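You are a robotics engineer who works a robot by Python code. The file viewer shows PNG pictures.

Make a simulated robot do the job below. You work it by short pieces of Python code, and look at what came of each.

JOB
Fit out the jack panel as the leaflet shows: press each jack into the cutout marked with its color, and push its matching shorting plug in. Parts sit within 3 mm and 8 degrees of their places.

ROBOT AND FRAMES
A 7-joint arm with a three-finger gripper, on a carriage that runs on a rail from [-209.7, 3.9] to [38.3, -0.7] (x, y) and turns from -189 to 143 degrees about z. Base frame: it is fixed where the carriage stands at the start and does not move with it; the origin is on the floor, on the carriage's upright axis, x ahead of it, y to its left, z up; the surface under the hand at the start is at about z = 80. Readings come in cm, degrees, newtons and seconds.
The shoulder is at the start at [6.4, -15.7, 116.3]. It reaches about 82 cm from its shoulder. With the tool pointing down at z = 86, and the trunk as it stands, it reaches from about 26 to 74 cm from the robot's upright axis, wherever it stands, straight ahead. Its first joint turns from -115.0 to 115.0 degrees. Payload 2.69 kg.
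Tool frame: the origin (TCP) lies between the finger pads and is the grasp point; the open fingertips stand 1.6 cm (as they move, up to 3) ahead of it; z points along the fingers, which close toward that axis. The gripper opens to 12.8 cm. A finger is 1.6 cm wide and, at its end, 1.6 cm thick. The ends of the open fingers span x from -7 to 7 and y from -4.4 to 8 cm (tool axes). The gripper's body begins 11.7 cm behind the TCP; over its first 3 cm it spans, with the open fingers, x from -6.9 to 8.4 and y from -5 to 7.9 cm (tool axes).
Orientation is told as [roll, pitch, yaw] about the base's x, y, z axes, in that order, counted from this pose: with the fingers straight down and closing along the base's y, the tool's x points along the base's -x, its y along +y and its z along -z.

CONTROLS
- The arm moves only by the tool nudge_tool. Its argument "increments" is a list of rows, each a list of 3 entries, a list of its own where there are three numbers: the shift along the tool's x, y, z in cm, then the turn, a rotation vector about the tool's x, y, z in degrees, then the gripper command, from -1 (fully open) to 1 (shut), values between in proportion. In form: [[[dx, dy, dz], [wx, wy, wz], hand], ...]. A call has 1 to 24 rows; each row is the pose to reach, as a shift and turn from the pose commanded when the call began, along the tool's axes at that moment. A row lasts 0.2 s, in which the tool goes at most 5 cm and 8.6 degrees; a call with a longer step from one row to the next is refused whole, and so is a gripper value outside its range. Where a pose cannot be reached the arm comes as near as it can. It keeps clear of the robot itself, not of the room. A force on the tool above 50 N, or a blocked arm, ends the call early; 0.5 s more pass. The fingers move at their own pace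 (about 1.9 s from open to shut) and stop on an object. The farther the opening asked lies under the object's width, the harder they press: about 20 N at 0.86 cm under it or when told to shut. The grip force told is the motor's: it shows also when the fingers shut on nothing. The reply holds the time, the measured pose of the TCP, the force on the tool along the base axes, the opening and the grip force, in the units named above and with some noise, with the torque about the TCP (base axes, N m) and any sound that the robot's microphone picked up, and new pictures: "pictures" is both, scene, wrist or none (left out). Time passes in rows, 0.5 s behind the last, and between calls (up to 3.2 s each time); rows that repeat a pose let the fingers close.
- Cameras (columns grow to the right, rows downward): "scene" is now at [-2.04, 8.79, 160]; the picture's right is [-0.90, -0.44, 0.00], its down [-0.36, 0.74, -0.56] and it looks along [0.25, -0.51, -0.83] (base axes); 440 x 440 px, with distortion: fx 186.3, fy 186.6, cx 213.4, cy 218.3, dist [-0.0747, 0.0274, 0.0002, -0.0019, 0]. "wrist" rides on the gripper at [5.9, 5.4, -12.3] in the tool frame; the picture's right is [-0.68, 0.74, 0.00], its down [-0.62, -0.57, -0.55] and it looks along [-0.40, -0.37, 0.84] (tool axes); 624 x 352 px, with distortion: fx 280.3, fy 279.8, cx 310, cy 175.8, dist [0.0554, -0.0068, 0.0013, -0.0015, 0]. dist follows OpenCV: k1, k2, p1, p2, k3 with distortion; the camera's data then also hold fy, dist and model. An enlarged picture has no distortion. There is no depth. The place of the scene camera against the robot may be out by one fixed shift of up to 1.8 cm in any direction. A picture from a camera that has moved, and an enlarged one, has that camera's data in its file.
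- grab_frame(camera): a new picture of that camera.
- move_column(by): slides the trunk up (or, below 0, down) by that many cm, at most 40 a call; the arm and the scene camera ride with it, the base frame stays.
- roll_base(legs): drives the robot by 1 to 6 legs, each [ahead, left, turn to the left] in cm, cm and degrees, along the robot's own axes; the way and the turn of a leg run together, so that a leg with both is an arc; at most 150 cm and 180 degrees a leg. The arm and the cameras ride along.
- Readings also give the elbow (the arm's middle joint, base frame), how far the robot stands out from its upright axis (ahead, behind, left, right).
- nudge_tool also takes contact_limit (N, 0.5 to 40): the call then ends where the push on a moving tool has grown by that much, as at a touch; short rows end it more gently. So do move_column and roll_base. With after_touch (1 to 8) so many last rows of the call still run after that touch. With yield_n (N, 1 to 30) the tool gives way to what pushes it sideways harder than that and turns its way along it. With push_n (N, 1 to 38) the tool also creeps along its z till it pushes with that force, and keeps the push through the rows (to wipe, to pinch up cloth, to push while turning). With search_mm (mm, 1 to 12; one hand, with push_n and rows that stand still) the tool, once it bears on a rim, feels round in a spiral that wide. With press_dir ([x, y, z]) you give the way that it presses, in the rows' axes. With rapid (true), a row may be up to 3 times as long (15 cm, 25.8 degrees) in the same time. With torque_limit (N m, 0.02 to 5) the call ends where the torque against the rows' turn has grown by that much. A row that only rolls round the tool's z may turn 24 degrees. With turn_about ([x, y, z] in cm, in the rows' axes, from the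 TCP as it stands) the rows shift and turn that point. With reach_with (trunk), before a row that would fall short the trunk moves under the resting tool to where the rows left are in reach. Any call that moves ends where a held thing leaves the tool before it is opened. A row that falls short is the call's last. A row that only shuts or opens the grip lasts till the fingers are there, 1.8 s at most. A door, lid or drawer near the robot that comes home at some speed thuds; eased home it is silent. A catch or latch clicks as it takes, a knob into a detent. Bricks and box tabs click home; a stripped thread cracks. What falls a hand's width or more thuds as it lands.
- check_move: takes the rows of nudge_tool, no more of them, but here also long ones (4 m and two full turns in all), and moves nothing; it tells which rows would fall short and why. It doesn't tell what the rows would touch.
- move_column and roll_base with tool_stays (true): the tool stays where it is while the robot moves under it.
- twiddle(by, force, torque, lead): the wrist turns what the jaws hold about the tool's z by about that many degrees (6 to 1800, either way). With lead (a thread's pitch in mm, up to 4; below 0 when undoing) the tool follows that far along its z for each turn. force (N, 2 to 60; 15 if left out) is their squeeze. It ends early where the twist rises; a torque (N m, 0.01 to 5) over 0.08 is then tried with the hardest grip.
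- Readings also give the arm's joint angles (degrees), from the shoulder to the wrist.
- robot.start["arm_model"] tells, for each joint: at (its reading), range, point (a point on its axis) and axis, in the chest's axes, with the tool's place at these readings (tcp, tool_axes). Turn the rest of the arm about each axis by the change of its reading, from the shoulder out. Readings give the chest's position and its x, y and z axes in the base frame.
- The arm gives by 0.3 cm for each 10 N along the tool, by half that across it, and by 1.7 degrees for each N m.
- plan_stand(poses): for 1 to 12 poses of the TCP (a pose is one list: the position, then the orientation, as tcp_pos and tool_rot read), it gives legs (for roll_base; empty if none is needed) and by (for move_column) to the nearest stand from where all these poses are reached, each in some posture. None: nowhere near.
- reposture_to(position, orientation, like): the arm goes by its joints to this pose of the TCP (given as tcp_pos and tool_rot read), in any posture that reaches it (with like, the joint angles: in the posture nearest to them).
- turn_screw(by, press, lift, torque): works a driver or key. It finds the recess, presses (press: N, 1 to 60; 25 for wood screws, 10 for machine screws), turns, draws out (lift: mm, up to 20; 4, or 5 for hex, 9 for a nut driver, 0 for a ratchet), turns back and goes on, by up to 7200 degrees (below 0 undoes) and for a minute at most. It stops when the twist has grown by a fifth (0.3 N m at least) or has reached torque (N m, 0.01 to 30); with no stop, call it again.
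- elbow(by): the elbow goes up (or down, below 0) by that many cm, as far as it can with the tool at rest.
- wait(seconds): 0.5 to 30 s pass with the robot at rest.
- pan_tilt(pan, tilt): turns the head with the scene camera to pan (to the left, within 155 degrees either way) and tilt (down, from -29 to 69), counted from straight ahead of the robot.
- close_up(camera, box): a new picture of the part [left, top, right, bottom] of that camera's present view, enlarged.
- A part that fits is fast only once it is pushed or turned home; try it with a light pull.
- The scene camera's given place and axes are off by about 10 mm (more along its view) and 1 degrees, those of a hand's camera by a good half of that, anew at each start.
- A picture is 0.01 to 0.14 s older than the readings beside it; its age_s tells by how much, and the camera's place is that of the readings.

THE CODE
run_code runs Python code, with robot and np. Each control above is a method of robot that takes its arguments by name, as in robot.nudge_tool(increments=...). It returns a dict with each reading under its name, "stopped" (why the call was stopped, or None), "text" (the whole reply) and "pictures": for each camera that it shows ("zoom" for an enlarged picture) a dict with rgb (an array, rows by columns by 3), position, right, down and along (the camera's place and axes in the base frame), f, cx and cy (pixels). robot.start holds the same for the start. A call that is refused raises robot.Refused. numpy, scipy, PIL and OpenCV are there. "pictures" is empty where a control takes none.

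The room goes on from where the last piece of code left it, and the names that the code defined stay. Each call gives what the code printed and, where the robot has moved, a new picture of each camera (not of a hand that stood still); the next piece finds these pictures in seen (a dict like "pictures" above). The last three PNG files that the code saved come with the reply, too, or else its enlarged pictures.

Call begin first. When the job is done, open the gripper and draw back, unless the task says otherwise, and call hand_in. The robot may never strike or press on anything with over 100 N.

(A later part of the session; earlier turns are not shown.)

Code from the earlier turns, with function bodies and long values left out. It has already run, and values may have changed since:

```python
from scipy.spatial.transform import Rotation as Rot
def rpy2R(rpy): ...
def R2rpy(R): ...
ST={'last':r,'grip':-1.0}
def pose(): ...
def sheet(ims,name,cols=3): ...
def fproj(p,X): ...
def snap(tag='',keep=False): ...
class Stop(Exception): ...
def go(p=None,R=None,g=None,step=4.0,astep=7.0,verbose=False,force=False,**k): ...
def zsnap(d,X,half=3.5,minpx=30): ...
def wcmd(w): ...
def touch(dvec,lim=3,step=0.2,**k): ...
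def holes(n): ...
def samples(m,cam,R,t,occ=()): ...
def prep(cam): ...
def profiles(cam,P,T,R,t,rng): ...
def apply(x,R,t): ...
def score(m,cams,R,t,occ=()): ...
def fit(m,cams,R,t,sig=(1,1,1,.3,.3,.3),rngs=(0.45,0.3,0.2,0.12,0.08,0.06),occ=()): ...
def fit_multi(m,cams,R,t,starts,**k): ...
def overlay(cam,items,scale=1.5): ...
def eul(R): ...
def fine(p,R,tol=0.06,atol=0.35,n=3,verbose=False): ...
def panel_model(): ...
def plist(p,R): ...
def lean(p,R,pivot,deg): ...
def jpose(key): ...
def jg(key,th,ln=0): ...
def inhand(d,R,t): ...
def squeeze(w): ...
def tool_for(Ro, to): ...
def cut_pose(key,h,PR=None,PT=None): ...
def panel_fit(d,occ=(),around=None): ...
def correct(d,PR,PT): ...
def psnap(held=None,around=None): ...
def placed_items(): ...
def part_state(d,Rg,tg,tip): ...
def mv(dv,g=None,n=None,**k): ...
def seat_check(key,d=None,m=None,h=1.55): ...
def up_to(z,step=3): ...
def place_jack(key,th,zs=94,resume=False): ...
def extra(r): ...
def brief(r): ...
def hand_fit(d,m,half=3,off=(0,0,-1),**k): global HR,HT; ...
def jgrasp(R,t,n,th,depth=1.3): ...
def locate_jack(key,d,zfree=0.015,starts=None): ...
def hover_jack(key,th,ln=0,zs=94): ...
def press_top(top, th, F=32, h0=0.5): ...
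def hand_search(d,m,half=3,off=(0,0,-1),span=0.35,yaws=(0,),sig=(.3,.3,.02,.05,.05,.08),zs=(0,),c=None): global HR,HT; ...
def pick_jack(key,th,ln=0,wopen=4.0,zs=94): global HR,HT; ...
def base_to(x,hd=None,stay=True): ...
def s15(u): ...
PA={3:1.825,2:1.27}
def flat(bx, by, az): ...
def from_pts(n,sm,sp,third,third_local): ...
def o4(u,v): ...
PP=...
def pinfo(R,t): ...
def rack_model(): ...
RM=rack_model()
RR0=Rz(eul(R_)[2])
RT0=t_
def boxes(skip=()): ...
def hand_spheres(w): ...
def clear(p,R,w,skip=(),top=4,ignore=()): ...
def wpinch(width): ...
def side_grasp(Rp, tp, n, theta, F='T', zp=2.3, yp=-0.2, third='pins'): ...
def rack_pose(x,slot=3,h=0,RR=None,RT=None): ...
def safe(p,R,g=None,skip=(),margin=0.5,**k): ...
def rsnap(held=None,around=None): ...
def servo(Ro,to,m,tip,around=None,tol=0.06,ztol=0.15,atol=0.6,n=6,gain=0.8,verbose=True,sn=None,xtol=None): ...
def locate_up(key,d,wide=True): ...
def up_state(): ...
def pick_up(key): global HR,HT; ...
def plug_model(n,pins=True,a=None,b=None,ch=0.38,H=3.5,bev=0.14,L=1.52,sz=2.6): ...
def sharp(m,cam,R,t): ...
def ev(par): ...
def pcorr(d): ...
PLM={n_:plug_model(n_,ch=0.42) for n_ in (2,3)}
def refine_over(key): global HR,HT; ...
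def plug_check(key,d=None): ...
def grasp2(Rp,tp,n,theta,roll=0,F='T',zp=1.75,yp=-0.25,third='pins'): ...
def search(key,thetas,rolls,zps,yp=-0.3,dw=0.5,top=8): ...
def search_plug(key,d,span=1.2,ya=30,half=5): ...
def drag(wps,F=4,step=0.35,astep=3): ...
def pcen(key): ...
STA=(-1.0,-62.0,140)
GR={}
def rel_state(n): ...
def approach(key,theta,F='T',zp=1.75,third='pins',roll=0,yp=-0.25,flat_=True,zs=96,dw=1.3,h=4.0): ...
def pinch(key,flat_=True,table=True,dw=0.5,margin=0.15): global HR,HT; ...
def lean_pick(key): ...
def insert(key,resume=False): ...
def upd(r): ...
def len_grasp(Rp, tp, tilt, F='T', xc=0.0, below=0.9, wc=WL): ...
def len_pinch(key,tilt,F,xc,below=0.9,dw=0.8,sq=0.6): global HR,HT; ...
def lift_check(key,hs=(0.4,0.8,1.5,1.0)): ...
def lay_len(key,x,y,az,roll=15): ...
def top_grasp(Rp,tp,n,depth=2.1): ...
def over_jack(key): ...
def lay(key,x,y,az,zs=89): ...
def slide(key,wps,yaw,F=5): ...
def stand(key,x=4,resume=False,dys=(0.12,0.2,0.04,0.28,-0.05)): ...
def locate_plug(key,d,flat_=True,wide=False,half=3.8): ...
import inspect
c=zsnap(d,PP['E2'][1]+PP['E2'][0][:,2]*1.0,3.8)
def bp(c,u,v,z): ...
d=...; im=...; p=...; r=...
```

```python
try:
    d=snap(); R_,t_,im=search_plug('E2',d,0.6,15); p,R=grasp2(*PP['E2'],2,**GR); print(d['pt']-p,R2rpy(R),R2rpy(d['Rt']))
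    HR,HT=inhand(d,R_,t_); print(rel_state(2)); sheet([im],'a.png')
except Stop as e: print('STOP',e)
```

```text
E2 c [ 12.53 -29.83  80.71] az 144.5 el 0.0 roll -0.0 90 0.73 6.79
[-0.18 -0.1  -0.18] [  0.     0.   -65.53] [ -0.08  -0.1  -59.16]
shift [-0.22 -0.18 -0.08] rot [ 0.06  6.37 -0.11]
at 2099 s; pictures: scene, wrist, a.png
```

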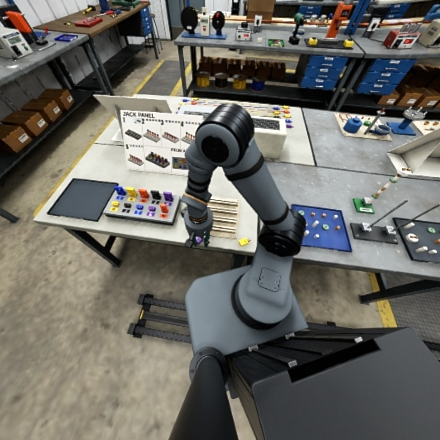

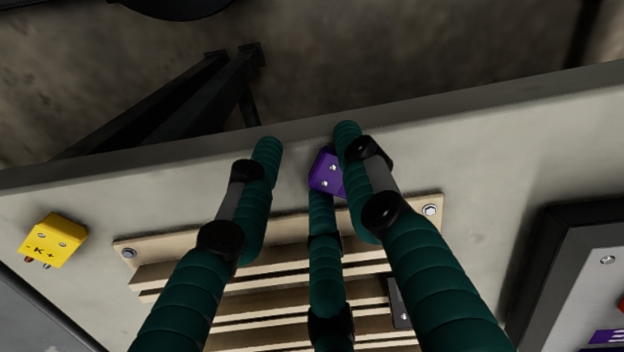

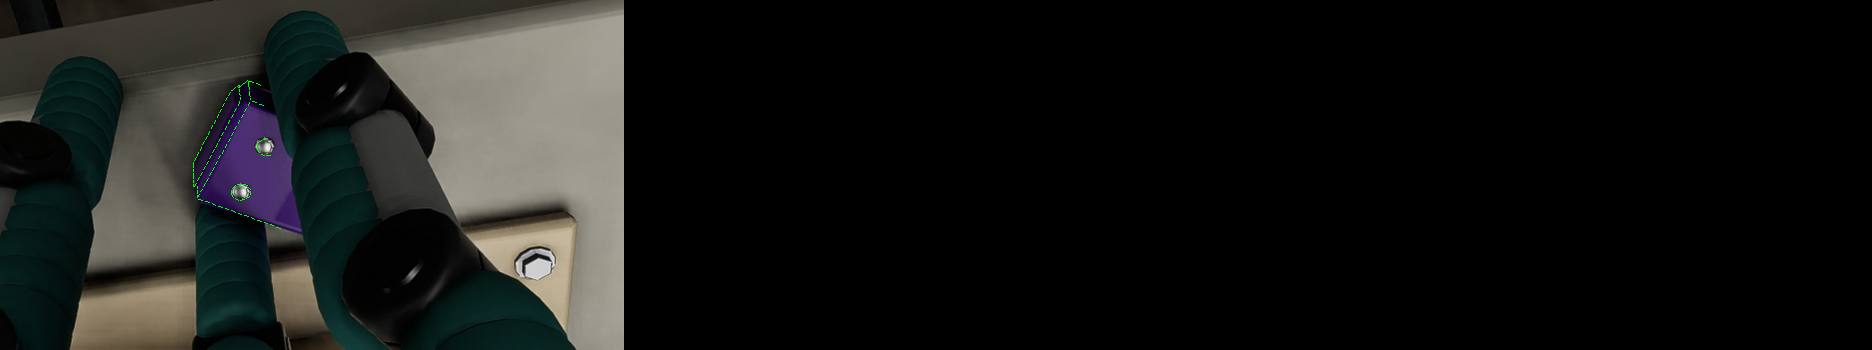

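```python
def close_lift(key,ims=None,nmin=60):
    global HR,HT
    n=int(key[1]); wc=wpinch(2*PA[n]); ims=ims or []; ST['holding']=True
    for w_ in [wc-0.3,wc-1.15]: r=squeeze(w_)
    print('grip',r['grip_width'],r['grip_force'])
    if abs(r['grip_width']-(wc-0.15))>0.2: sheet(ims+[zsnap(snap(),PP[key][1],4)['rgb']],'a.png'); raise Stop('odd width')
    for h in [0.4,0.8,2.0]:
        r=touch([0,0,h],5,0.25)
        if r['stopped']: brief(r); raise Stop('caught on lifting')
    d=snap(); Ro,to,info,c=hand_fit(d,PLM[n],3.8,(0,0,1),sig=(.1,.1,.05,.08,.08,.08),rngs=(.3,.2,.15,.1,.07)); print(r['grip_width'],r['grip_force'],rel_state(n),info['n'],info['inl']); ims.append(overlay(c,[(PLM[n],Ro,to)],1))
    if info['inl']<0.65 or info['n']<nmin: sheet(ims,'a.png'); raise Stop('check the grip')
    return ims
try:
    p,R=grasp2(*PP['E2'],2,**GR); mv([0,0,0.15]); d=snap(); p0,_=pose()
    go(p0+(p-d['pt'])*[1,1,0],R,step=0.1,astep=1.5,contact_limit=4)
    r=touch([0,0,-0.4],2.5,0.07); d=snap(); R_,t_,im=locate_plug('E2',d); HR,HT=inhand(d,R_,t_); print('before',rel_state(2))
    ims=close_lift('E2',[im]); sheet(ims,'a.png')
except Stop as e: print('STOP',e)
```

```text
E2 c [ 12.46 -29.9   80.7 ] az 146.7 el -0.0 roll 0.0 103 0.81 6.74
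before shift [-0.09 -0.07  0.1 ] rot [ 0.12 -2.39 -0.09]
grip 3.12 18.3
3.12 18.4 shift [-0.05 -0.06  0.15] rot [-6.89 -2.44 -1.09] 70 0.71
at 2110 s; pictures: scene, wrist, a.png
```

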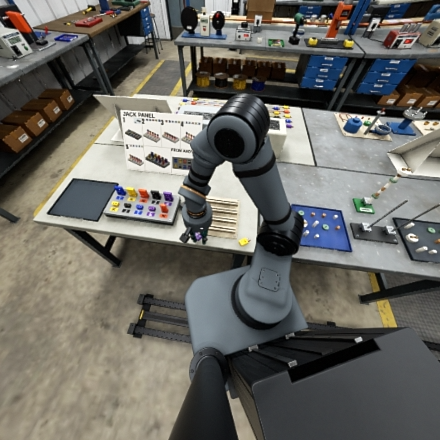

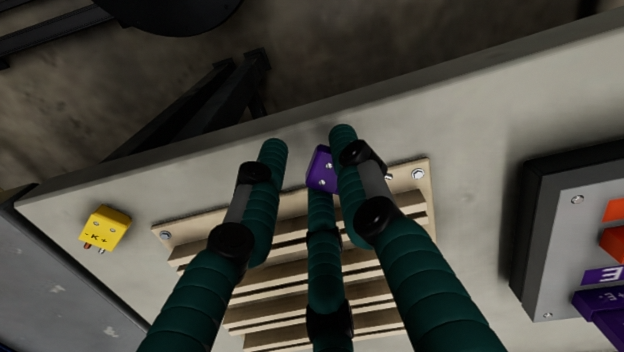

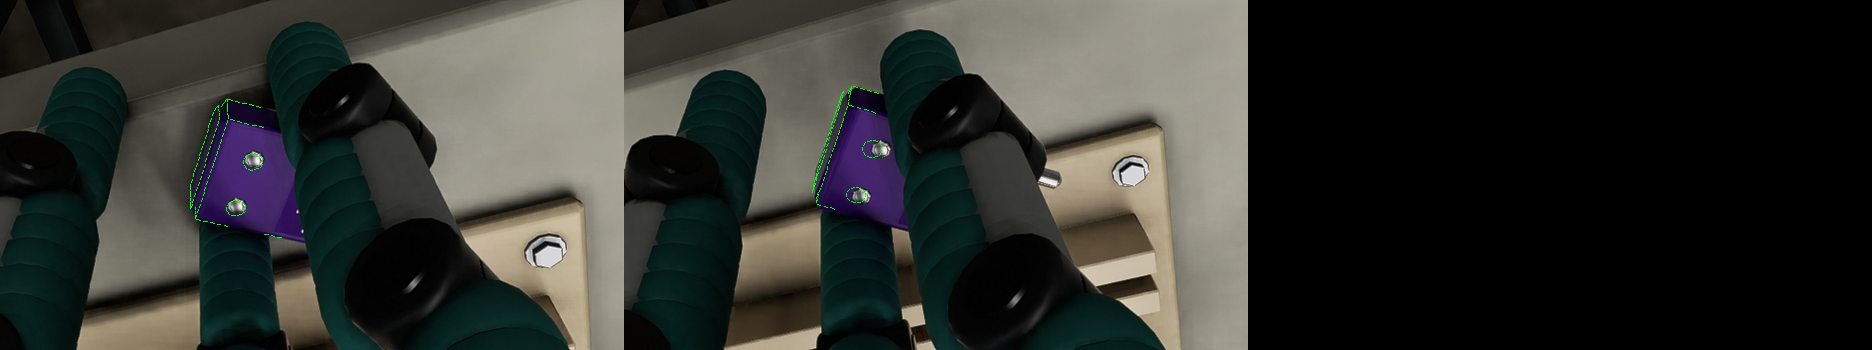

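```python
d=snap(); best=[]
H0=(HR.copy(),HT.copy())
p,R=grasp2(np.eye(3),np.zeros(3),2,**GR)
for dz in (-0.25,-0.1,0.1):
    for rx in (-6,0,6):
        HR=R.T@Rot.from_euler('x',rx,degrees=True).as_matrix(); HT=R.T@(np.array([0,-0.06,dz])-p)
        Ro,to,info,c=hand_fit(d,PLM[2],3.8,(0,0,1),sig=(.1,.1,.1,.08,.08,.08),rngs=(.2,.15,.1,.07)); s_=score(PLM[2],[c],Ro,to,[]); best.append((s_,HR.copy(),HT.copy(),overlay(c,[(PLM[2],Ro,to)],1))); print(dz,rx,rel_state(2),info['n'],info['inl'],round(s_,2))
best.sort(key=lambda x:-x[0]); HR,HT=best[0][1:3]; sheet([best[0][3]],'a.png')
```

```text
-0.25 -6 shift [-0.04 -0.07 -0.17] rot [-3.82  2.21 -0.8 ] 49 0.65 3.34
-0.25 0 shift [-0.01 -0.04 -0.07] rot [ 1.6   0.93 -0.59] 58 0.88 4.02
-0.25 6 shift [-0.03 -0.08 -0.25] rot [ 6.77 -0.17 -0.72] 34 0.91 3.2
-0.1 -6 shift [-0.04 -0.08 -0.04] rot [-5.71  0.95 -0.42] 73 0.74 4.97
-0.1 0 shift [-0.   -0.06 -0.05] rot [ 1.61  0.87 -0.8 ] 58 0.86 3.98
-0.1 6 shift [-0.   -0.06 -0.03] rot [3.78 0.56 1.93] 56 0.73 3.96
0.1 -6 shift [-0.01 -0.07  0.13] rot [-1.12 -0.1  -0.21] 87 0.77 7.01
0.1 0 shift [-0.   -0.06  0.13] rot [-0.73 -0.07 -0.55] 93 0.77 6.95
0.1 6 shift [ 0.02 -0.04  0.13] rot [ 0.47 -0.15 -0.6 ] 88 0.82 6.93
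at 2110 s; pictures: scene, wrist, a.png
```

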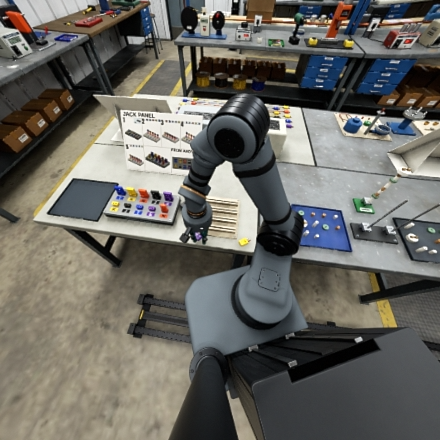

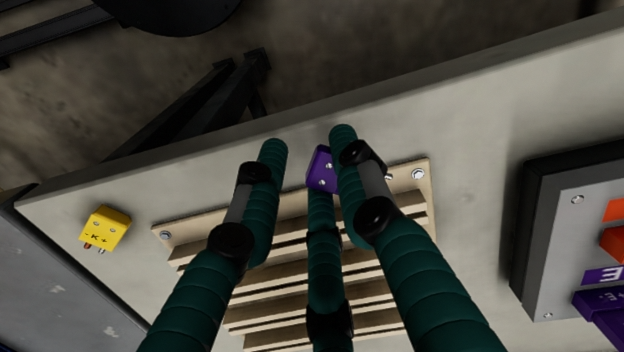

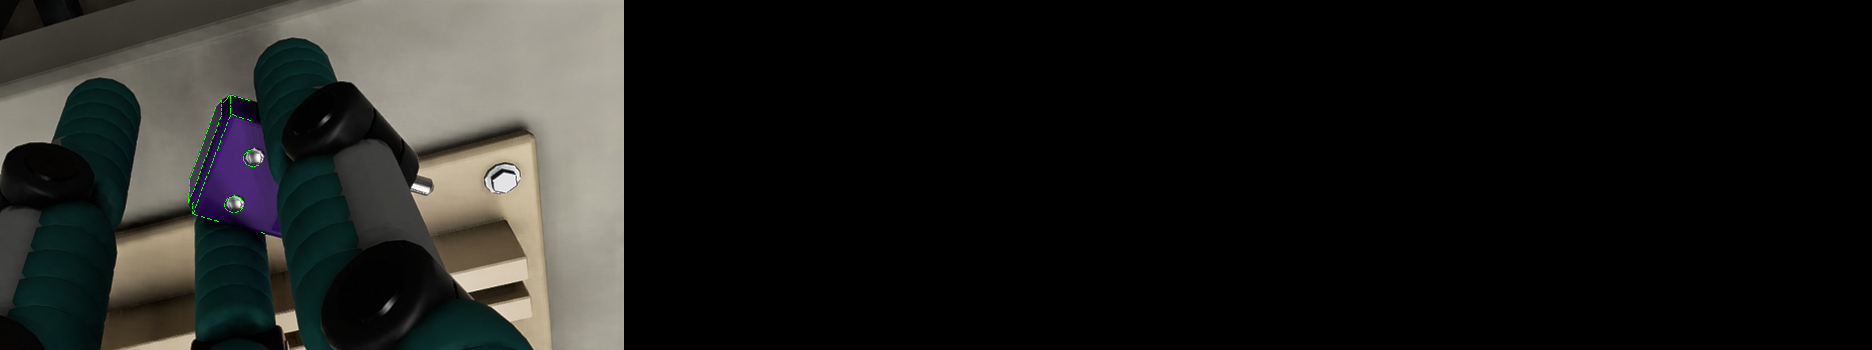

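```python
try:
    ims=lay('E2',*STA,zs=88); up_to(96); base_to(14.4); ims+=lean_pick('E2'); sheet(ims,'a.png'); print(ST['last']['joint angles'])
except Stop as e: print('STOP',e)
```

```text
laid (array([ 0.13,  0.11, -0.15]), array([ 0.08, -0.06, -0.23])) True
E2 c [ -0.8  -61.88  80.7 ] az 139.9 el -0.0 roll 0.0 109 0.81 7.18
base [14.16, -0.07, -68.5] [53.3, -18.5, 37.7, 77.5, -22.9, 77.1, -54.5] [-2.18, -60.61, 96.13] None
E2 c [ -0.77 -61.81  80.7 ] az 139.2 el 0.0 roll 0.0 79 0.95 7.88
E2 c [ -0.77 -61.9   80.7 ] az 139.3 el 0.0 roll 0.0 150 0.81 7.53
over plan [-0.05  0.12  0.15] True
E2 c [ -0.81 -61.79  80.7 ] az 139.1 el 0.0 roll -0.0 152 0.8 7.34
before shift [ 0.01  0.15 -0.02] rot [-0.11  0.42 -0.4 ]
grip 3.0 19.3
3.0 20.1 shift [-0.01  0.17 -0.07] rot [-0.31  0.27 -0.96] 134 0.81
[70.2, -9.5, 56.9, 100.5, 58.0, 67.2, -81.8]
at 2158 s; pictures: scene, wrist, a.png
```

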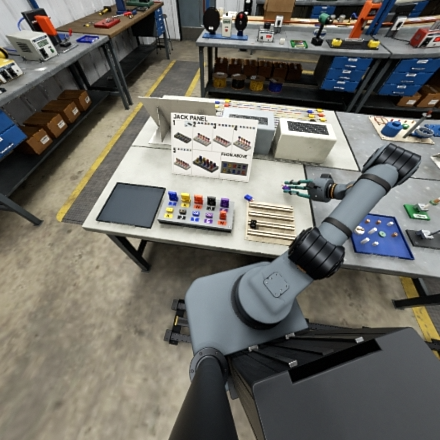

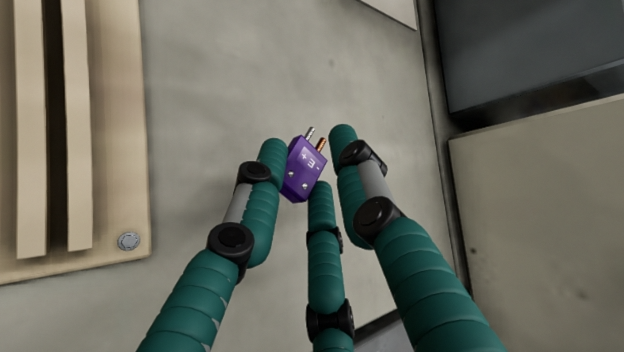

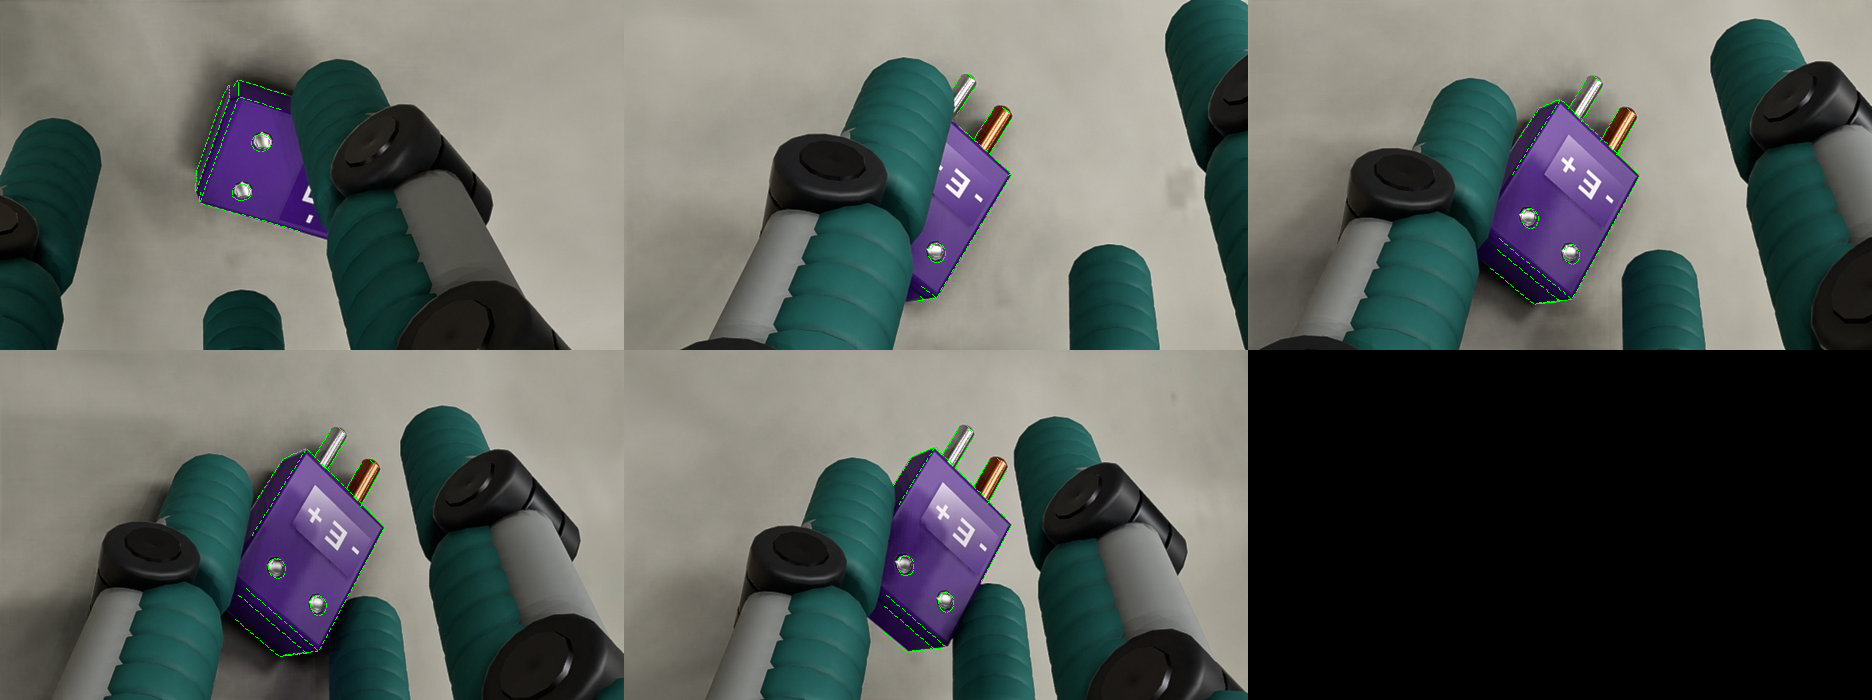

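```python
try:
    ims=stand('E2',dys=(0.1,0.04,0.16,0.1,0.22,-0.03)); ims+=pick_up('E2'); sheet(ims,'a.png'); print(ST['last']['joint angles'])
except Stop as e: print('STOP',e)
```

```text
over rack shift [-0.01  0.18 -0.07] rot [0.12 0.78 0.58] 139 0.92 [-0.01 -0.27 -0.1 ]
servo 2 err [-0.05  0.04 -0.04] rot [0.18 0.4  0.06]
in rack 0.1 [-0.04  0.03  0.04] [-0.34 -0.29  0.48] 0.95
E2 [  3.75 -51.16  82.41] [-0.45  0.27 -1.89] 216 0.79 7.26
E2 [  3.73 -51.16  82.41] [-0.06  0.14 -2.19] 198 0.76 7.64
E2 [  3.7  -51.15  82.41] [-0.25  0.01 -3.06] 179 0.81 7.62
before [ 0.03 -0.82  4.13] [-0.37  0.01 -1.42]
  1.55 18.1 [-0.01 -0.77  4.13] [ 0.18  0.35 -2.99] 70 0.8
  1.53 18.1 [-0.02 -0.76  4.13] [ 0.15  0.26 -2.33] 67 0.9
[55.9, -29.0, 25.1, 116.8, -11.3, 44.0, -15.1]
at 2211 s; pictures: scene, wrist, a.png
```

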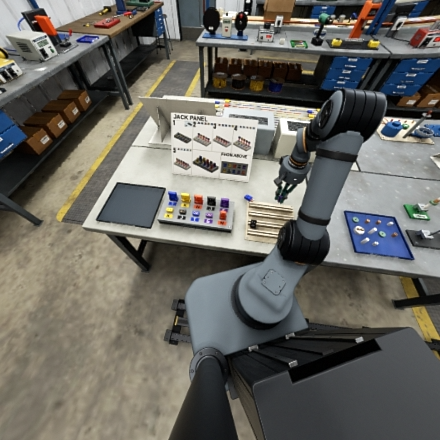

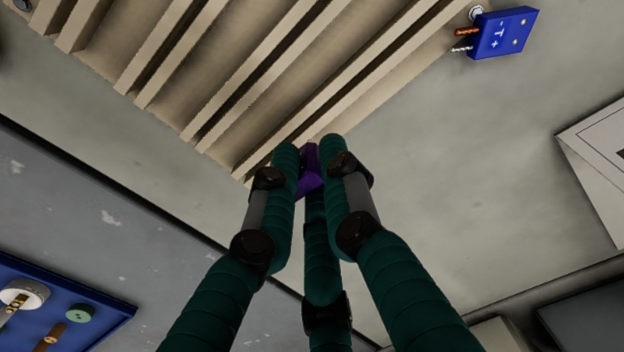

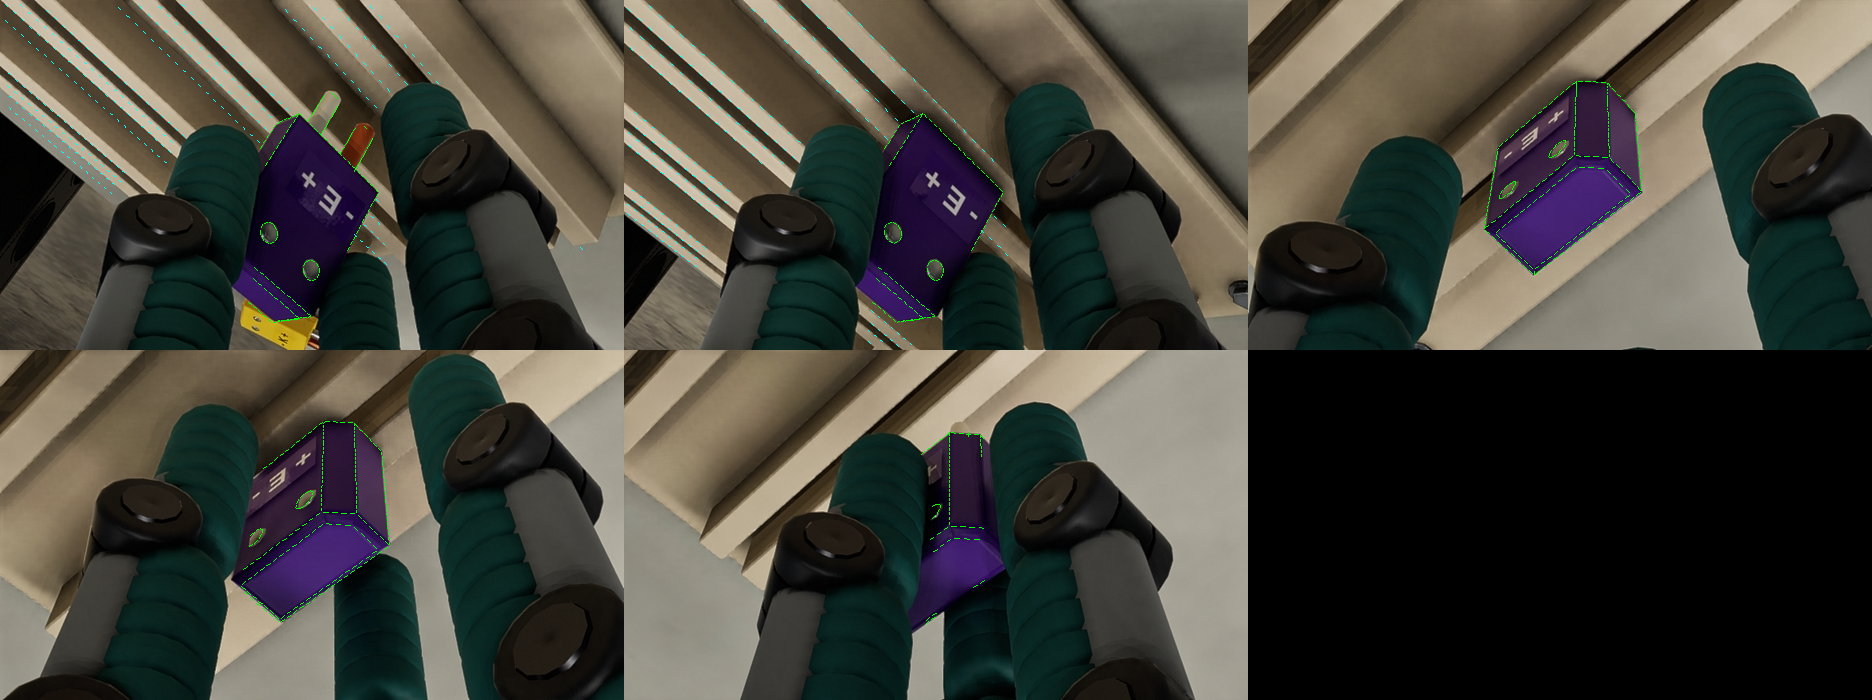

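```python
try:
    ims=insert('E2'); sheet(ims,'a.png'); print(ST['last']['joint angles'])
except Stop as e: print('STOP',e)
```

```text
lifted 1.55 [-0.04 -0.75  4.13] [-0.23  0.42 -1.93] 69 0.77
over jack 1.55 [-0.05 -0.76  4.13] [-0.31  0.23 -2.03] 65 0.65 [ 0.02  0.04 -0.07]
in hand [-0.02 -0.74  4.11] [-0.29  0.08 -2.77] {'n': 64, 'inl': 0.83, 'sd': array([0.03, 0.01, 0.04, 0.28, 0.54, 0.96])}
jack [-0.02  0.02 -0.  ] [ 0.    0.   -0.84] 128 0.9
servo 4 err [ 0.03 -0.04 -0.07] rot [0.11 0.3  0.32]
 first push [-0.05 -0.01 -0.61] [-0.39 -0.35 -0.3 ] [0.16, -2.37, 2.29] False
   ## 2242.2 heard: snap
 second push [-0.06  0.    0.03] [-0.27 -0.43 -0.33] [1.56, -1.44, -0.32] True
t 2251.2 pos [35.33, -40.24, 91.77] rot [0.0, -0.1, -60.9] F [0.5, -0.1, 3.5] T [0.02, -0.05, 0.0] w 0.29 0.0 stop stopped in row 14: the force on the tool changed by as much as was ask
E2 plug offset [-0.04  0.02  0.04] [ 0.18 -0.22 -0.39] 211 0.8
[23.7, -48.3, 11.3, 128.5, -12.4, 46.7, 5.1]
at 2254 s; pictures: scene, wrist, a.png
```

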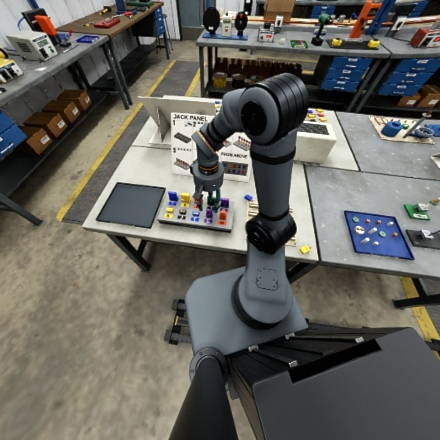

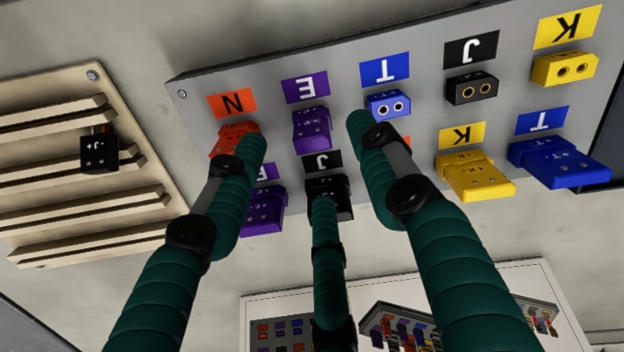

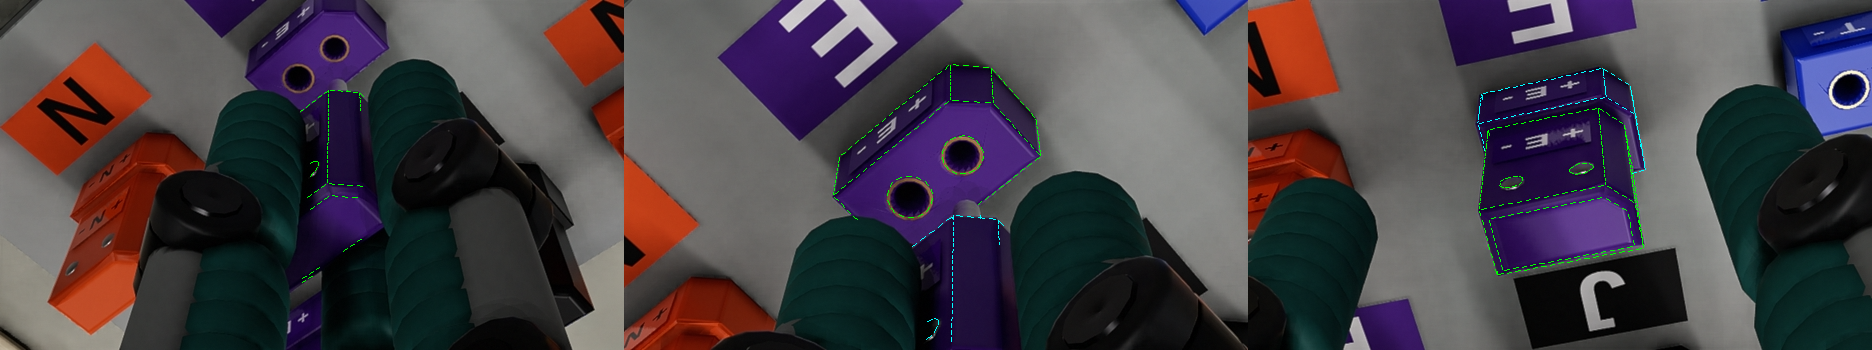

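```python
try:
    ST['key']='T2'; up_to(97); cc,az=pcen('T2'); ims=[]; cs=[]
    for yaw in (-60,-150):
        R=rpy2R([0,0,yaw]); safe([cc[0],cc[1],97],R,g=wcmd(7)); safe([cc[0],cc[1],89],R)
        d=rsnap(); c=zsnap(d,cc,4.2); cs.append(c); up_to(93)
    R1,t1,info=fit(PLM[2],cs,*PP['T2'],sig=(.3,.3,.2,.1,.1,.1),rngs=(.4,.3,.2,.12,.07)); print(pinfo(R1,t1),info)
    sheet([overlay(c,[(PLM[2],R1,t1),(RM,RR0,RT0)],1) for c in cs],'a.png')
except Stop as e: print('STOP',e)
```

```text
c [ 17.78 -55.99  81.19] az -37.2 el -5.7 roll -10.1 {'n': 442, 'inl': 0.71, 'sd': array([0.01, 0.01, 0.03, 0.56, 0.52, 0.21])}
at 2264 s; pictures: scene, wrist, a.png
```

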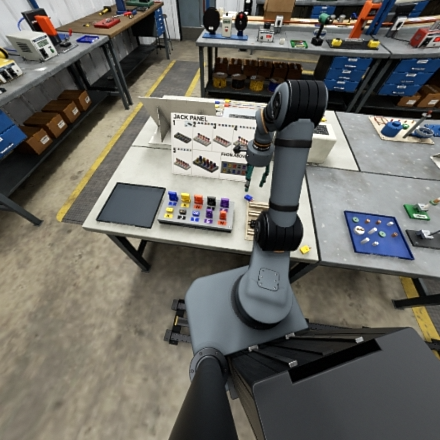

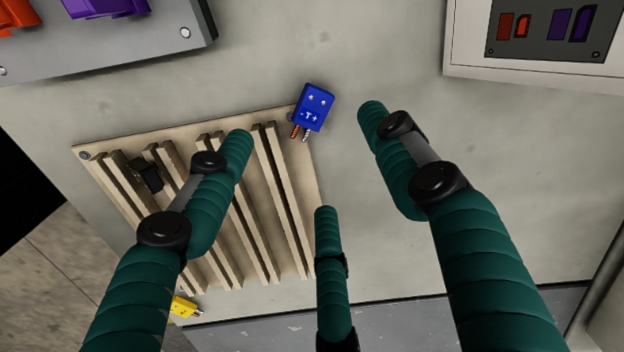

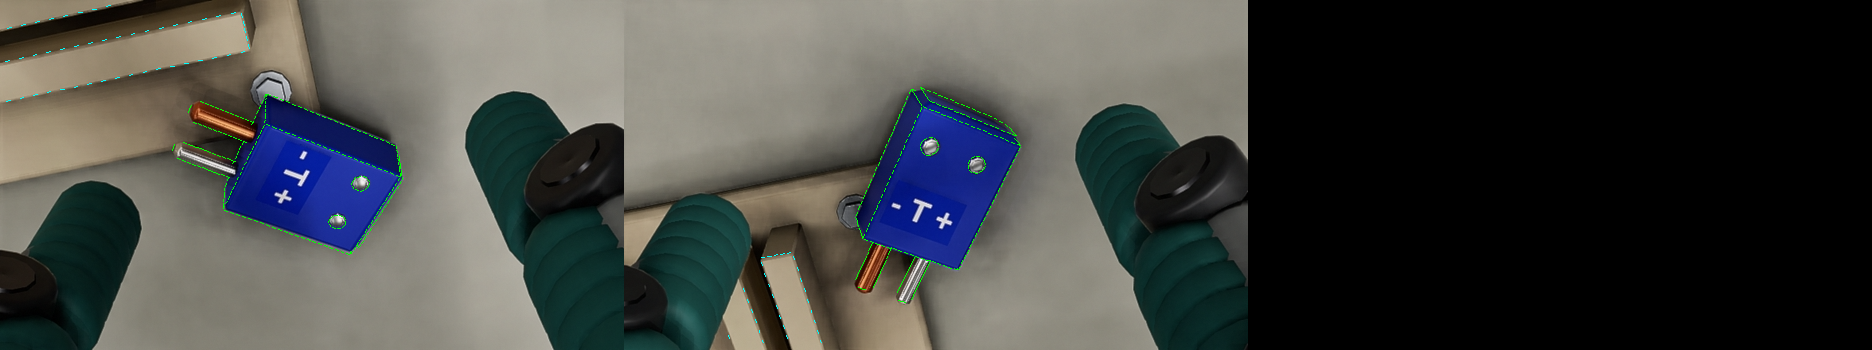

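```python
PP['T2']=(R1,t1)
print(bp(cs[1],246,167,80.75), bp(cs[0],0,185,80.75), bp(cs[0],298,0,80.75), RT0+RR0@[-10.5+11.4,-10.7,-1.65])
src=inspect.getsource(boxes).replace("np.array([11.4,10.7,0.35])","np.array([11.5,11.25,0.35])"); exec(src)
for th,third,zp,ro in [(0,'back',2.0,0),(0,'back',2.3,0),(-5,'back',2.0,0),(-5,'back',2.0,5),(-5,'back',2.0,-5),(15,'pins',2.0,0)]:
    for F in 'TAB':
        p,R=grasp2(*PP['T2'],2,th,ro,F,zp,-0.2,third); print(th,third,zp,ro,F,p,R2rpy(R),clear(p,R,wpinch(2*PA[2])+0.6,['T2'],3))
```

```text
[ 18.25 -54.47  80.75] [ 10.28 -54.67  80.75] [ 18.35 -52.06  80.75] [ 18.14 -54.54  80.76]
0 back 2.0 0 T [ 18.86 -57.32  83.33] [  -5.83   10.06 -128.27] [(0.08, 'table', 'tips'), (0.62, 'plate', 'Atip'), (1.92, 'rail', 'Atip')]
0 back 2.0 0 A [ 18.86 -57.32  83.33] [ -5.9  -10.02 112.76] [(0.08, 'table', 'tips'), (0.62, 'plate', 'Btip'), (0.8, 'leaflet', 'cam')]
0 back 2.0 0 B [ 18.86 -57.32  83.33] [11.61 -0.04 -7.76] [(0.08, 'table', 'tips'), (0.62, 'plate', 'Ttip'), (1.92, 'rail', 'Ttip')]
0 back 2.3 0 T [ 19.09 -57.5   83.3 ] [  -5.83   10.06 -128.27] [(0.05, 'table', 'tips'), (0.79, 'plate', 'Atip'), (2.09, 'table', 'Bkn')]
0 back 2.3 0 A [ 19.09 -57.5   83.3 ] [ -5.9  -10.02 112.76] [(0.05, 'table', 'tips'), (0.51, 'leaflet', 'cam'), (0.79, 'plate', 'Btip')]
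0 back 2.3 0 B [ 19.09 -57.5   83.3 ] [11.61 -0.04 -7.76] [(0.05, 'table', 'tips'), (0.79, 'plate', 'Ttip'), (2.09, 'table', 'Akn')]
-5 back 2.0 0 T [ 18.7  -57.23  83.44] [  -0.83   10.06 -128.27] [(0.06, 'table', 'tips'), (0.62, 'plate', 'Atip'), (1.92, 'rail', 'Atip')]
-5 back 2.0 0 A [ 18.7  -57.23  83.44] [ -8.33  -5.72 112.22] [(0.06, 'table', 'tips'), (0.62, 'plate', 'Btip'), (1.92, 'rail', 'Btip')]
-5 back 2.0 0 B [ 18.7  -57.23  83.44] [ 9.14 -4.3  -8.54] [(0.06, 'table', 'tips'), (0.62, 'plate', 'Ttip'), (1.92, 'rail', 'Ttip')]
-5 back 2.0 5 T [ 18.58 -57.37  83.4 ] [  -0.95   15.03 -128.79] [(-0.13, 'table', 'tips'), (0.75, 'plate', 'Atip'), (1.81, 'table', 'Bkn')]
-5 back 2.0 5 A [ 18.58 -57.37  83.4 ] [-12.64  -8.25 112.25] [(-0.13, 'table', 'tips'), (0.75, 'plate', 'Btip'), (1.81, 'table', 'Tkn')]
-5 back 2.0 5 B [ 18.58 -57.37  83.4 ] [13.54 -6.65 -9.46] [(-0.13, 'table', 'tips'), (0.75, 'plate', 'Ttip'), (1.81, 'table', 'Akn')]
-5 back 2.0 -5 T [ 18.82 -57.07  83.47] [  -0.76    5.08 -127.76] [(0.26, 'table', 'tips'), (0.49, 'plate', 'Atip'), (1.81, 'rail', 'Akn')]
-5 back 2.0 -5 A [ 18.82 -57.07  83.47] [ -4.02  -3.2  112.39] [(0.26, 'table', 'tips'), (0.49, 'plate', 'Btip'), (1.81, 'rail', 'Bkn')]
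-5 back 2.0 -5 B [ 18.82 -57.07  83.47] [ 4.78 -1.88 -7.8 ] [(0.26, 'table', 'tips'), (0.49, 'plate', 'Ttip'), (1.81, 'rail', 'Tkn')]
15 pins 2.0 0 T [ 17.43 -56.29  83.74] [ 20.83 -10.06  51.73] [(0.01, 'table', 'tips'), (0.76, 'plate', 'Btip'), (0.94, 'rail', 'Ttip')]
15 pins 2.0 0 A [ 17.43 -56.29  83.74] [ -1.48  22.99 -66.72] [(0.01, 'table', 'tips'), (0.76, 'plate', 'Ttip'), (0.94, 'rail', 'Atip')]
15 pins 2.0 0 B [ 17.43 -56.29  83.74] [-19.52 -12.47 175.74] [(0.01, 'table', 'tips'), (0.68, 'leaflet', 'cam'), (0.76, 'plate', 'Atip')]
at 2264 s; pictures: none, as the robot has not moved
```

```python
try:
    ims=[approach('T2',-3,'T',zp=2.0,third='back',yp=-0.2,flat_=False)]; sheet(ims,'a.png'); print(ST['last']['joint angles'])
except Stop as e: print('STOP',e)
```

```text
T2 c [ 17.88 -56.06  81.13] az -37.8 el -6.4 roll -9.7 208 0.81 7.64
[32.8, -16.1, 42.0, 93.2, -11.3, 63.5, 21.9]
at 2268 s; pictures: scene, wrist, a.png
```

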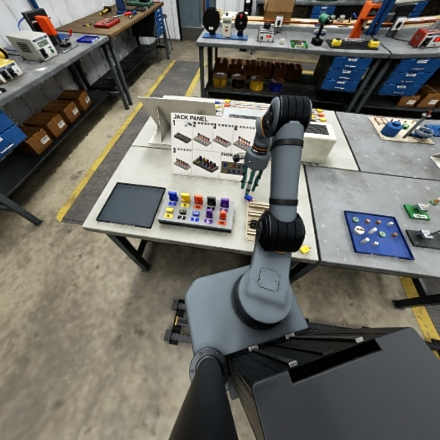

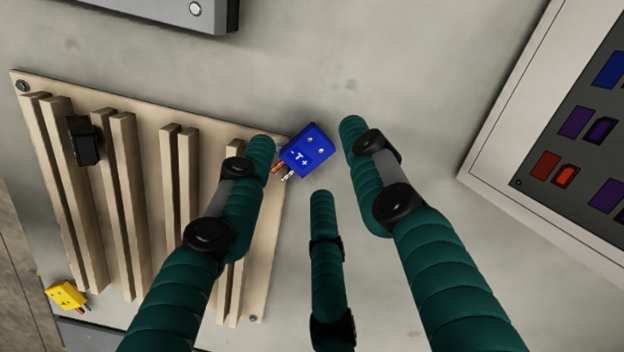

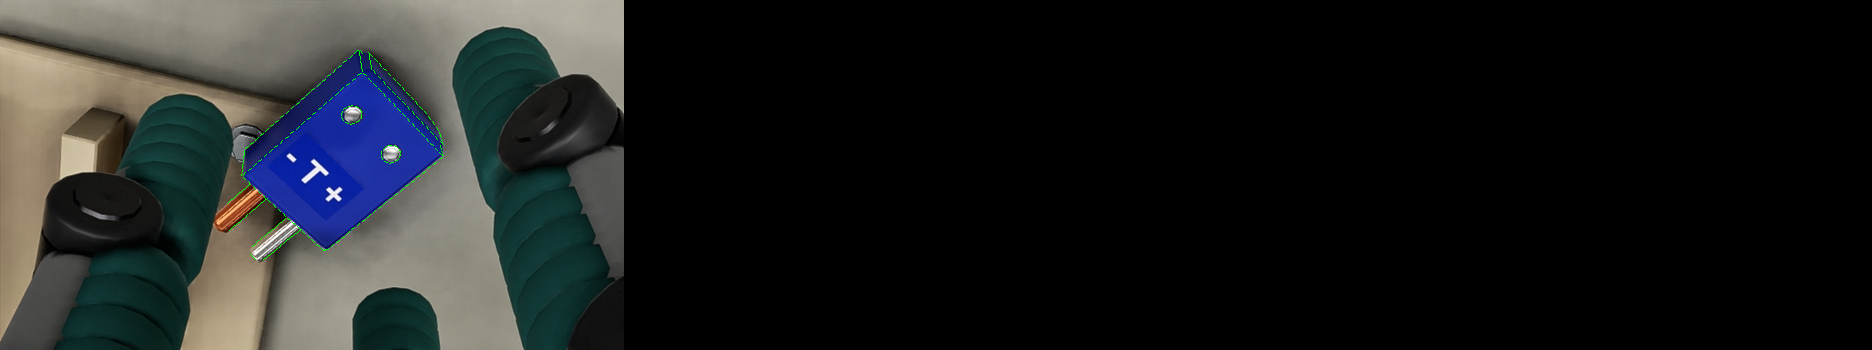

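```python
try:
    ims=pinch('T2',flat_=False,table=False,dw=0.75); sheet(ims,'a.png'); print(ST['last']['joint angles'])
except Stop as e: print('STOP',e)
```

```text
T2 c [ 17.81 -56.02  81.07] az -37.9 el -8.1 roll -10.3 181 0.81 7.21
over plan [-0.03  0.05  0.19] True
T2 c [ 17.8  -56.02  81.09] az -37.7 el -7.8 roll -10.3 147 0.84 7.09
before shift [0.04 0.17 0.07] rot [ 0.32 -0.26  0.11]
grip 3.03 20.1
3.03 19.9 shift [0.06 0.17 0.08] rot [-0.56 -0.48  1.15] 118 0.79
[31.2, -14.9, 45.1, 90.7, -13.5, 64.6, 23.9]
at 2290 s; pictures: scene, wrist, a.png
```

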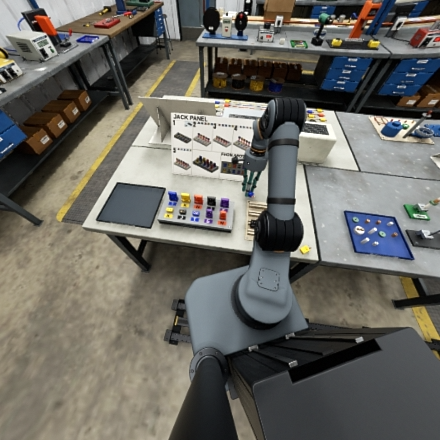

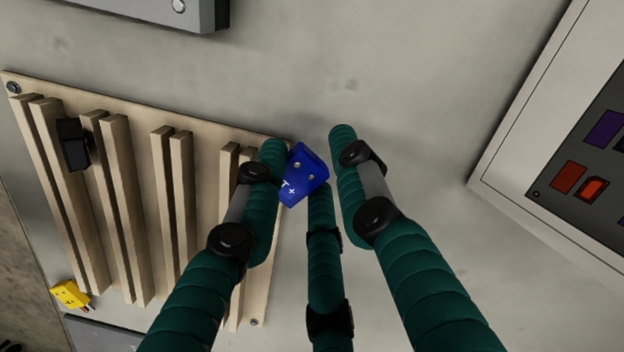

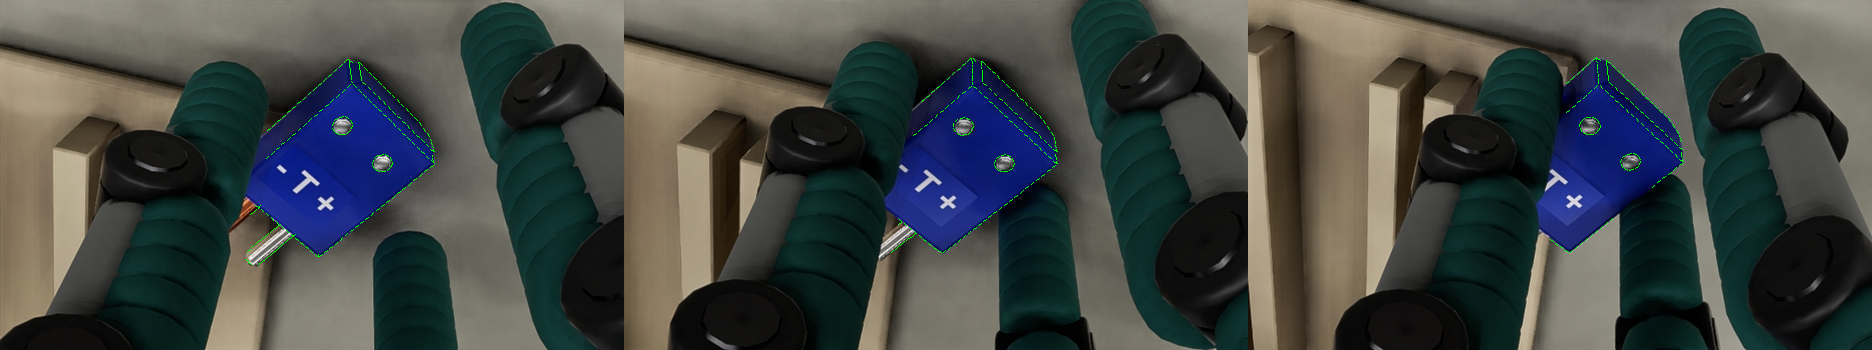

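```python
try:
    up_to(87,1.2); p0,R_0=pose(); safe([3,-60.5,87],R_0,skip=['T2'],step=1.8)
    ims=lay('T2',*STA,zs=87); ims+=lean_pick('T2'); sheet(ims,'a.png'); print(ST['last']['joint angles'])
except Stop as e: print('STOP',e)
```

```text
laid (array([ 0.06,  0.04, -0.  ]), array([-0.25,  0.31,  0.13])) True
T2 c [ -0.89 -62.08  80.7 ] az 139.8 el 0.0 roll -0.1 146 0.8 7.56
T2 c [ -0.99 -62.07  80.71] az 139.9 el -0.0 roll -0.0 85 0.95 7.83
T2 c [ -0.94 -61.95  80.7 ] az 139.8 el -0.0 roll 0.0 152 0.84 7.52
over plan [ 0.07 -0.06  0.22] True
T2 c [ -1.01 -61.99  80.7 ] az 139.9 el 0.0 roll 0.0 156 0.81 7.44
before shift [-0.05  0.22  0.11] rot [-0.08 -0.2  -0.45]
grip 3.0 19.6
3.0 20.0 shift [-0.02  0.23  0.03] rot [-0.51 -0.09 -0.8 ] 134 0.85
[64.2, -1.2, 57.6, 100.2, 55.7, 68.2, -82.8]
at 2344 s; pictures: scene, wrist, a.png
```

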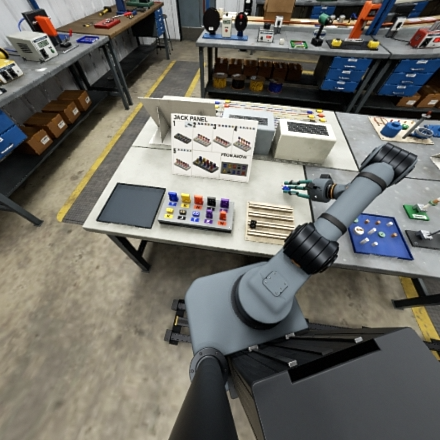

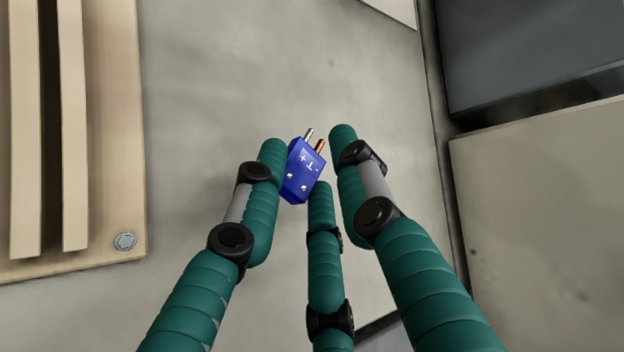

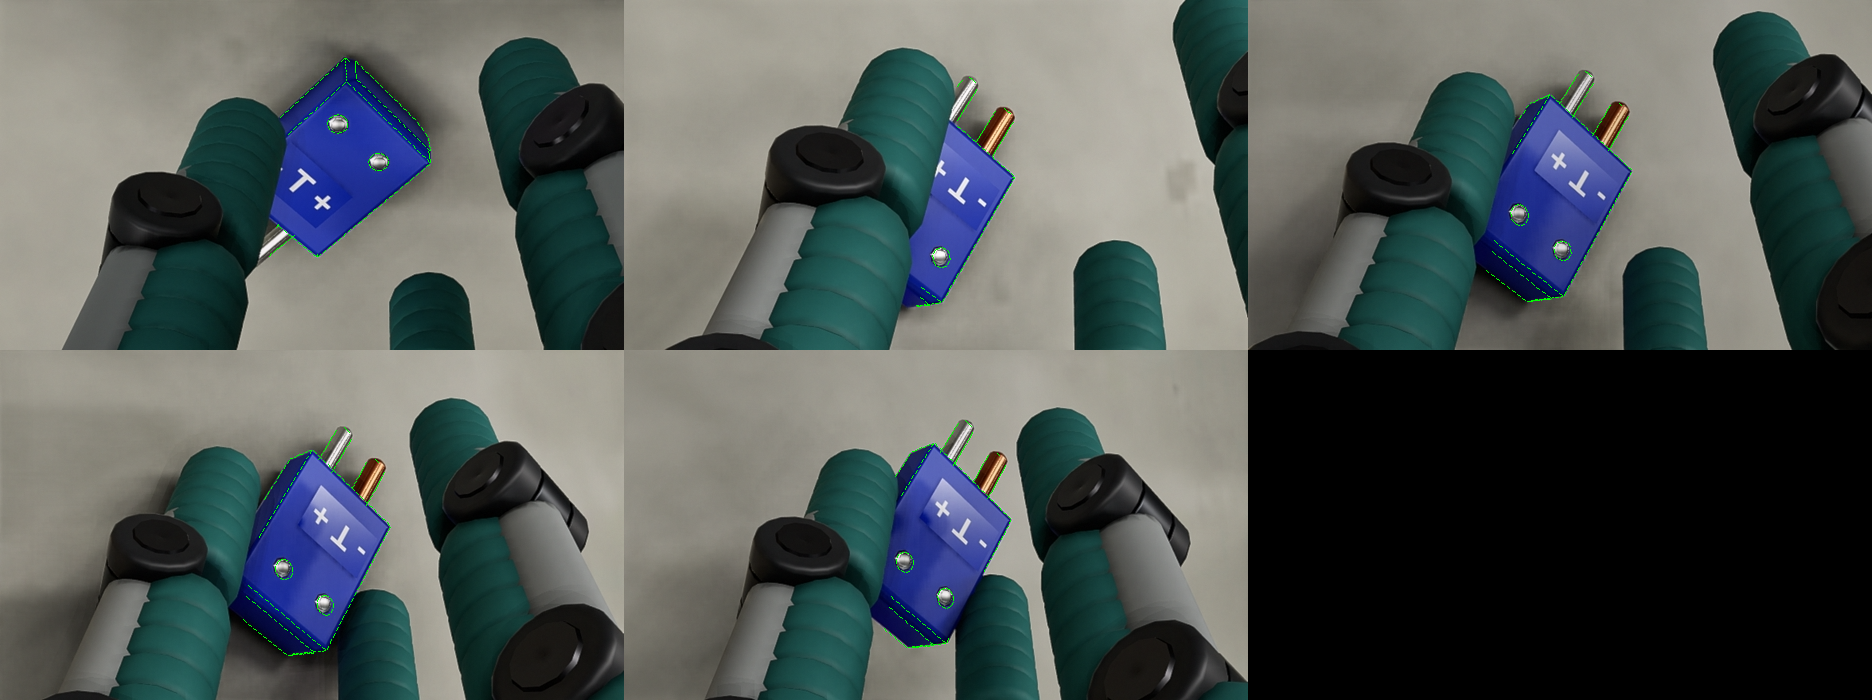

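```python
src=inspect.getsource(pick_up).replace("abs(r['grip_width']-wc)>0.15","abs(r['grip_width']-1.57)>0.15"); exec(src)
try:
    ims=stand('T2',dys=(0.1,0.04,0.16,0.1,0.22,-0.03)); ims+=pick_up('T2'); sheet(ims,'a.png'); print(ST['last']['joint angles'])
except Stop as e: print('STOP',e)
```

```text
over rack shift [-0.01  0.24  0.04] rot [-0.11  0.36  0.4 ] 139 0.92 [-0.06  0.17  0.06]
servo 1 err [-0.08 -0.05  0.02] rot [-0.04  0.12 -0.07]
in rack 0.1 [ 0.01 -0.54 -0.08] [0.15 0.14 0.72] 0.97
T2 [  3.62 -51.11  82.41] [-0.57  0.31 -1.71] 219 0.81 7.5
T2 [  3.61 -51.12  82.41] [-0.62  0.14 -2.28] 180 0.78 7.52
before [ 0.01 -0.88  4.2 ] [-0.87  0.36 -0.98]
  1.59 16.9 [-0.05 -0.83  4.2 ] [-0.48  1.07 -1.36] 79 0.95
  1.52 17.3 [-0.06 -0.83  4.2 ] [-0.41  1.37 -0.57] 73 0.9
[53.1, -24.6, 25.6, 117.5, -10.9, 43.2, -16.5]
at 2395 s; pictures: scene, wrist, a.png
```

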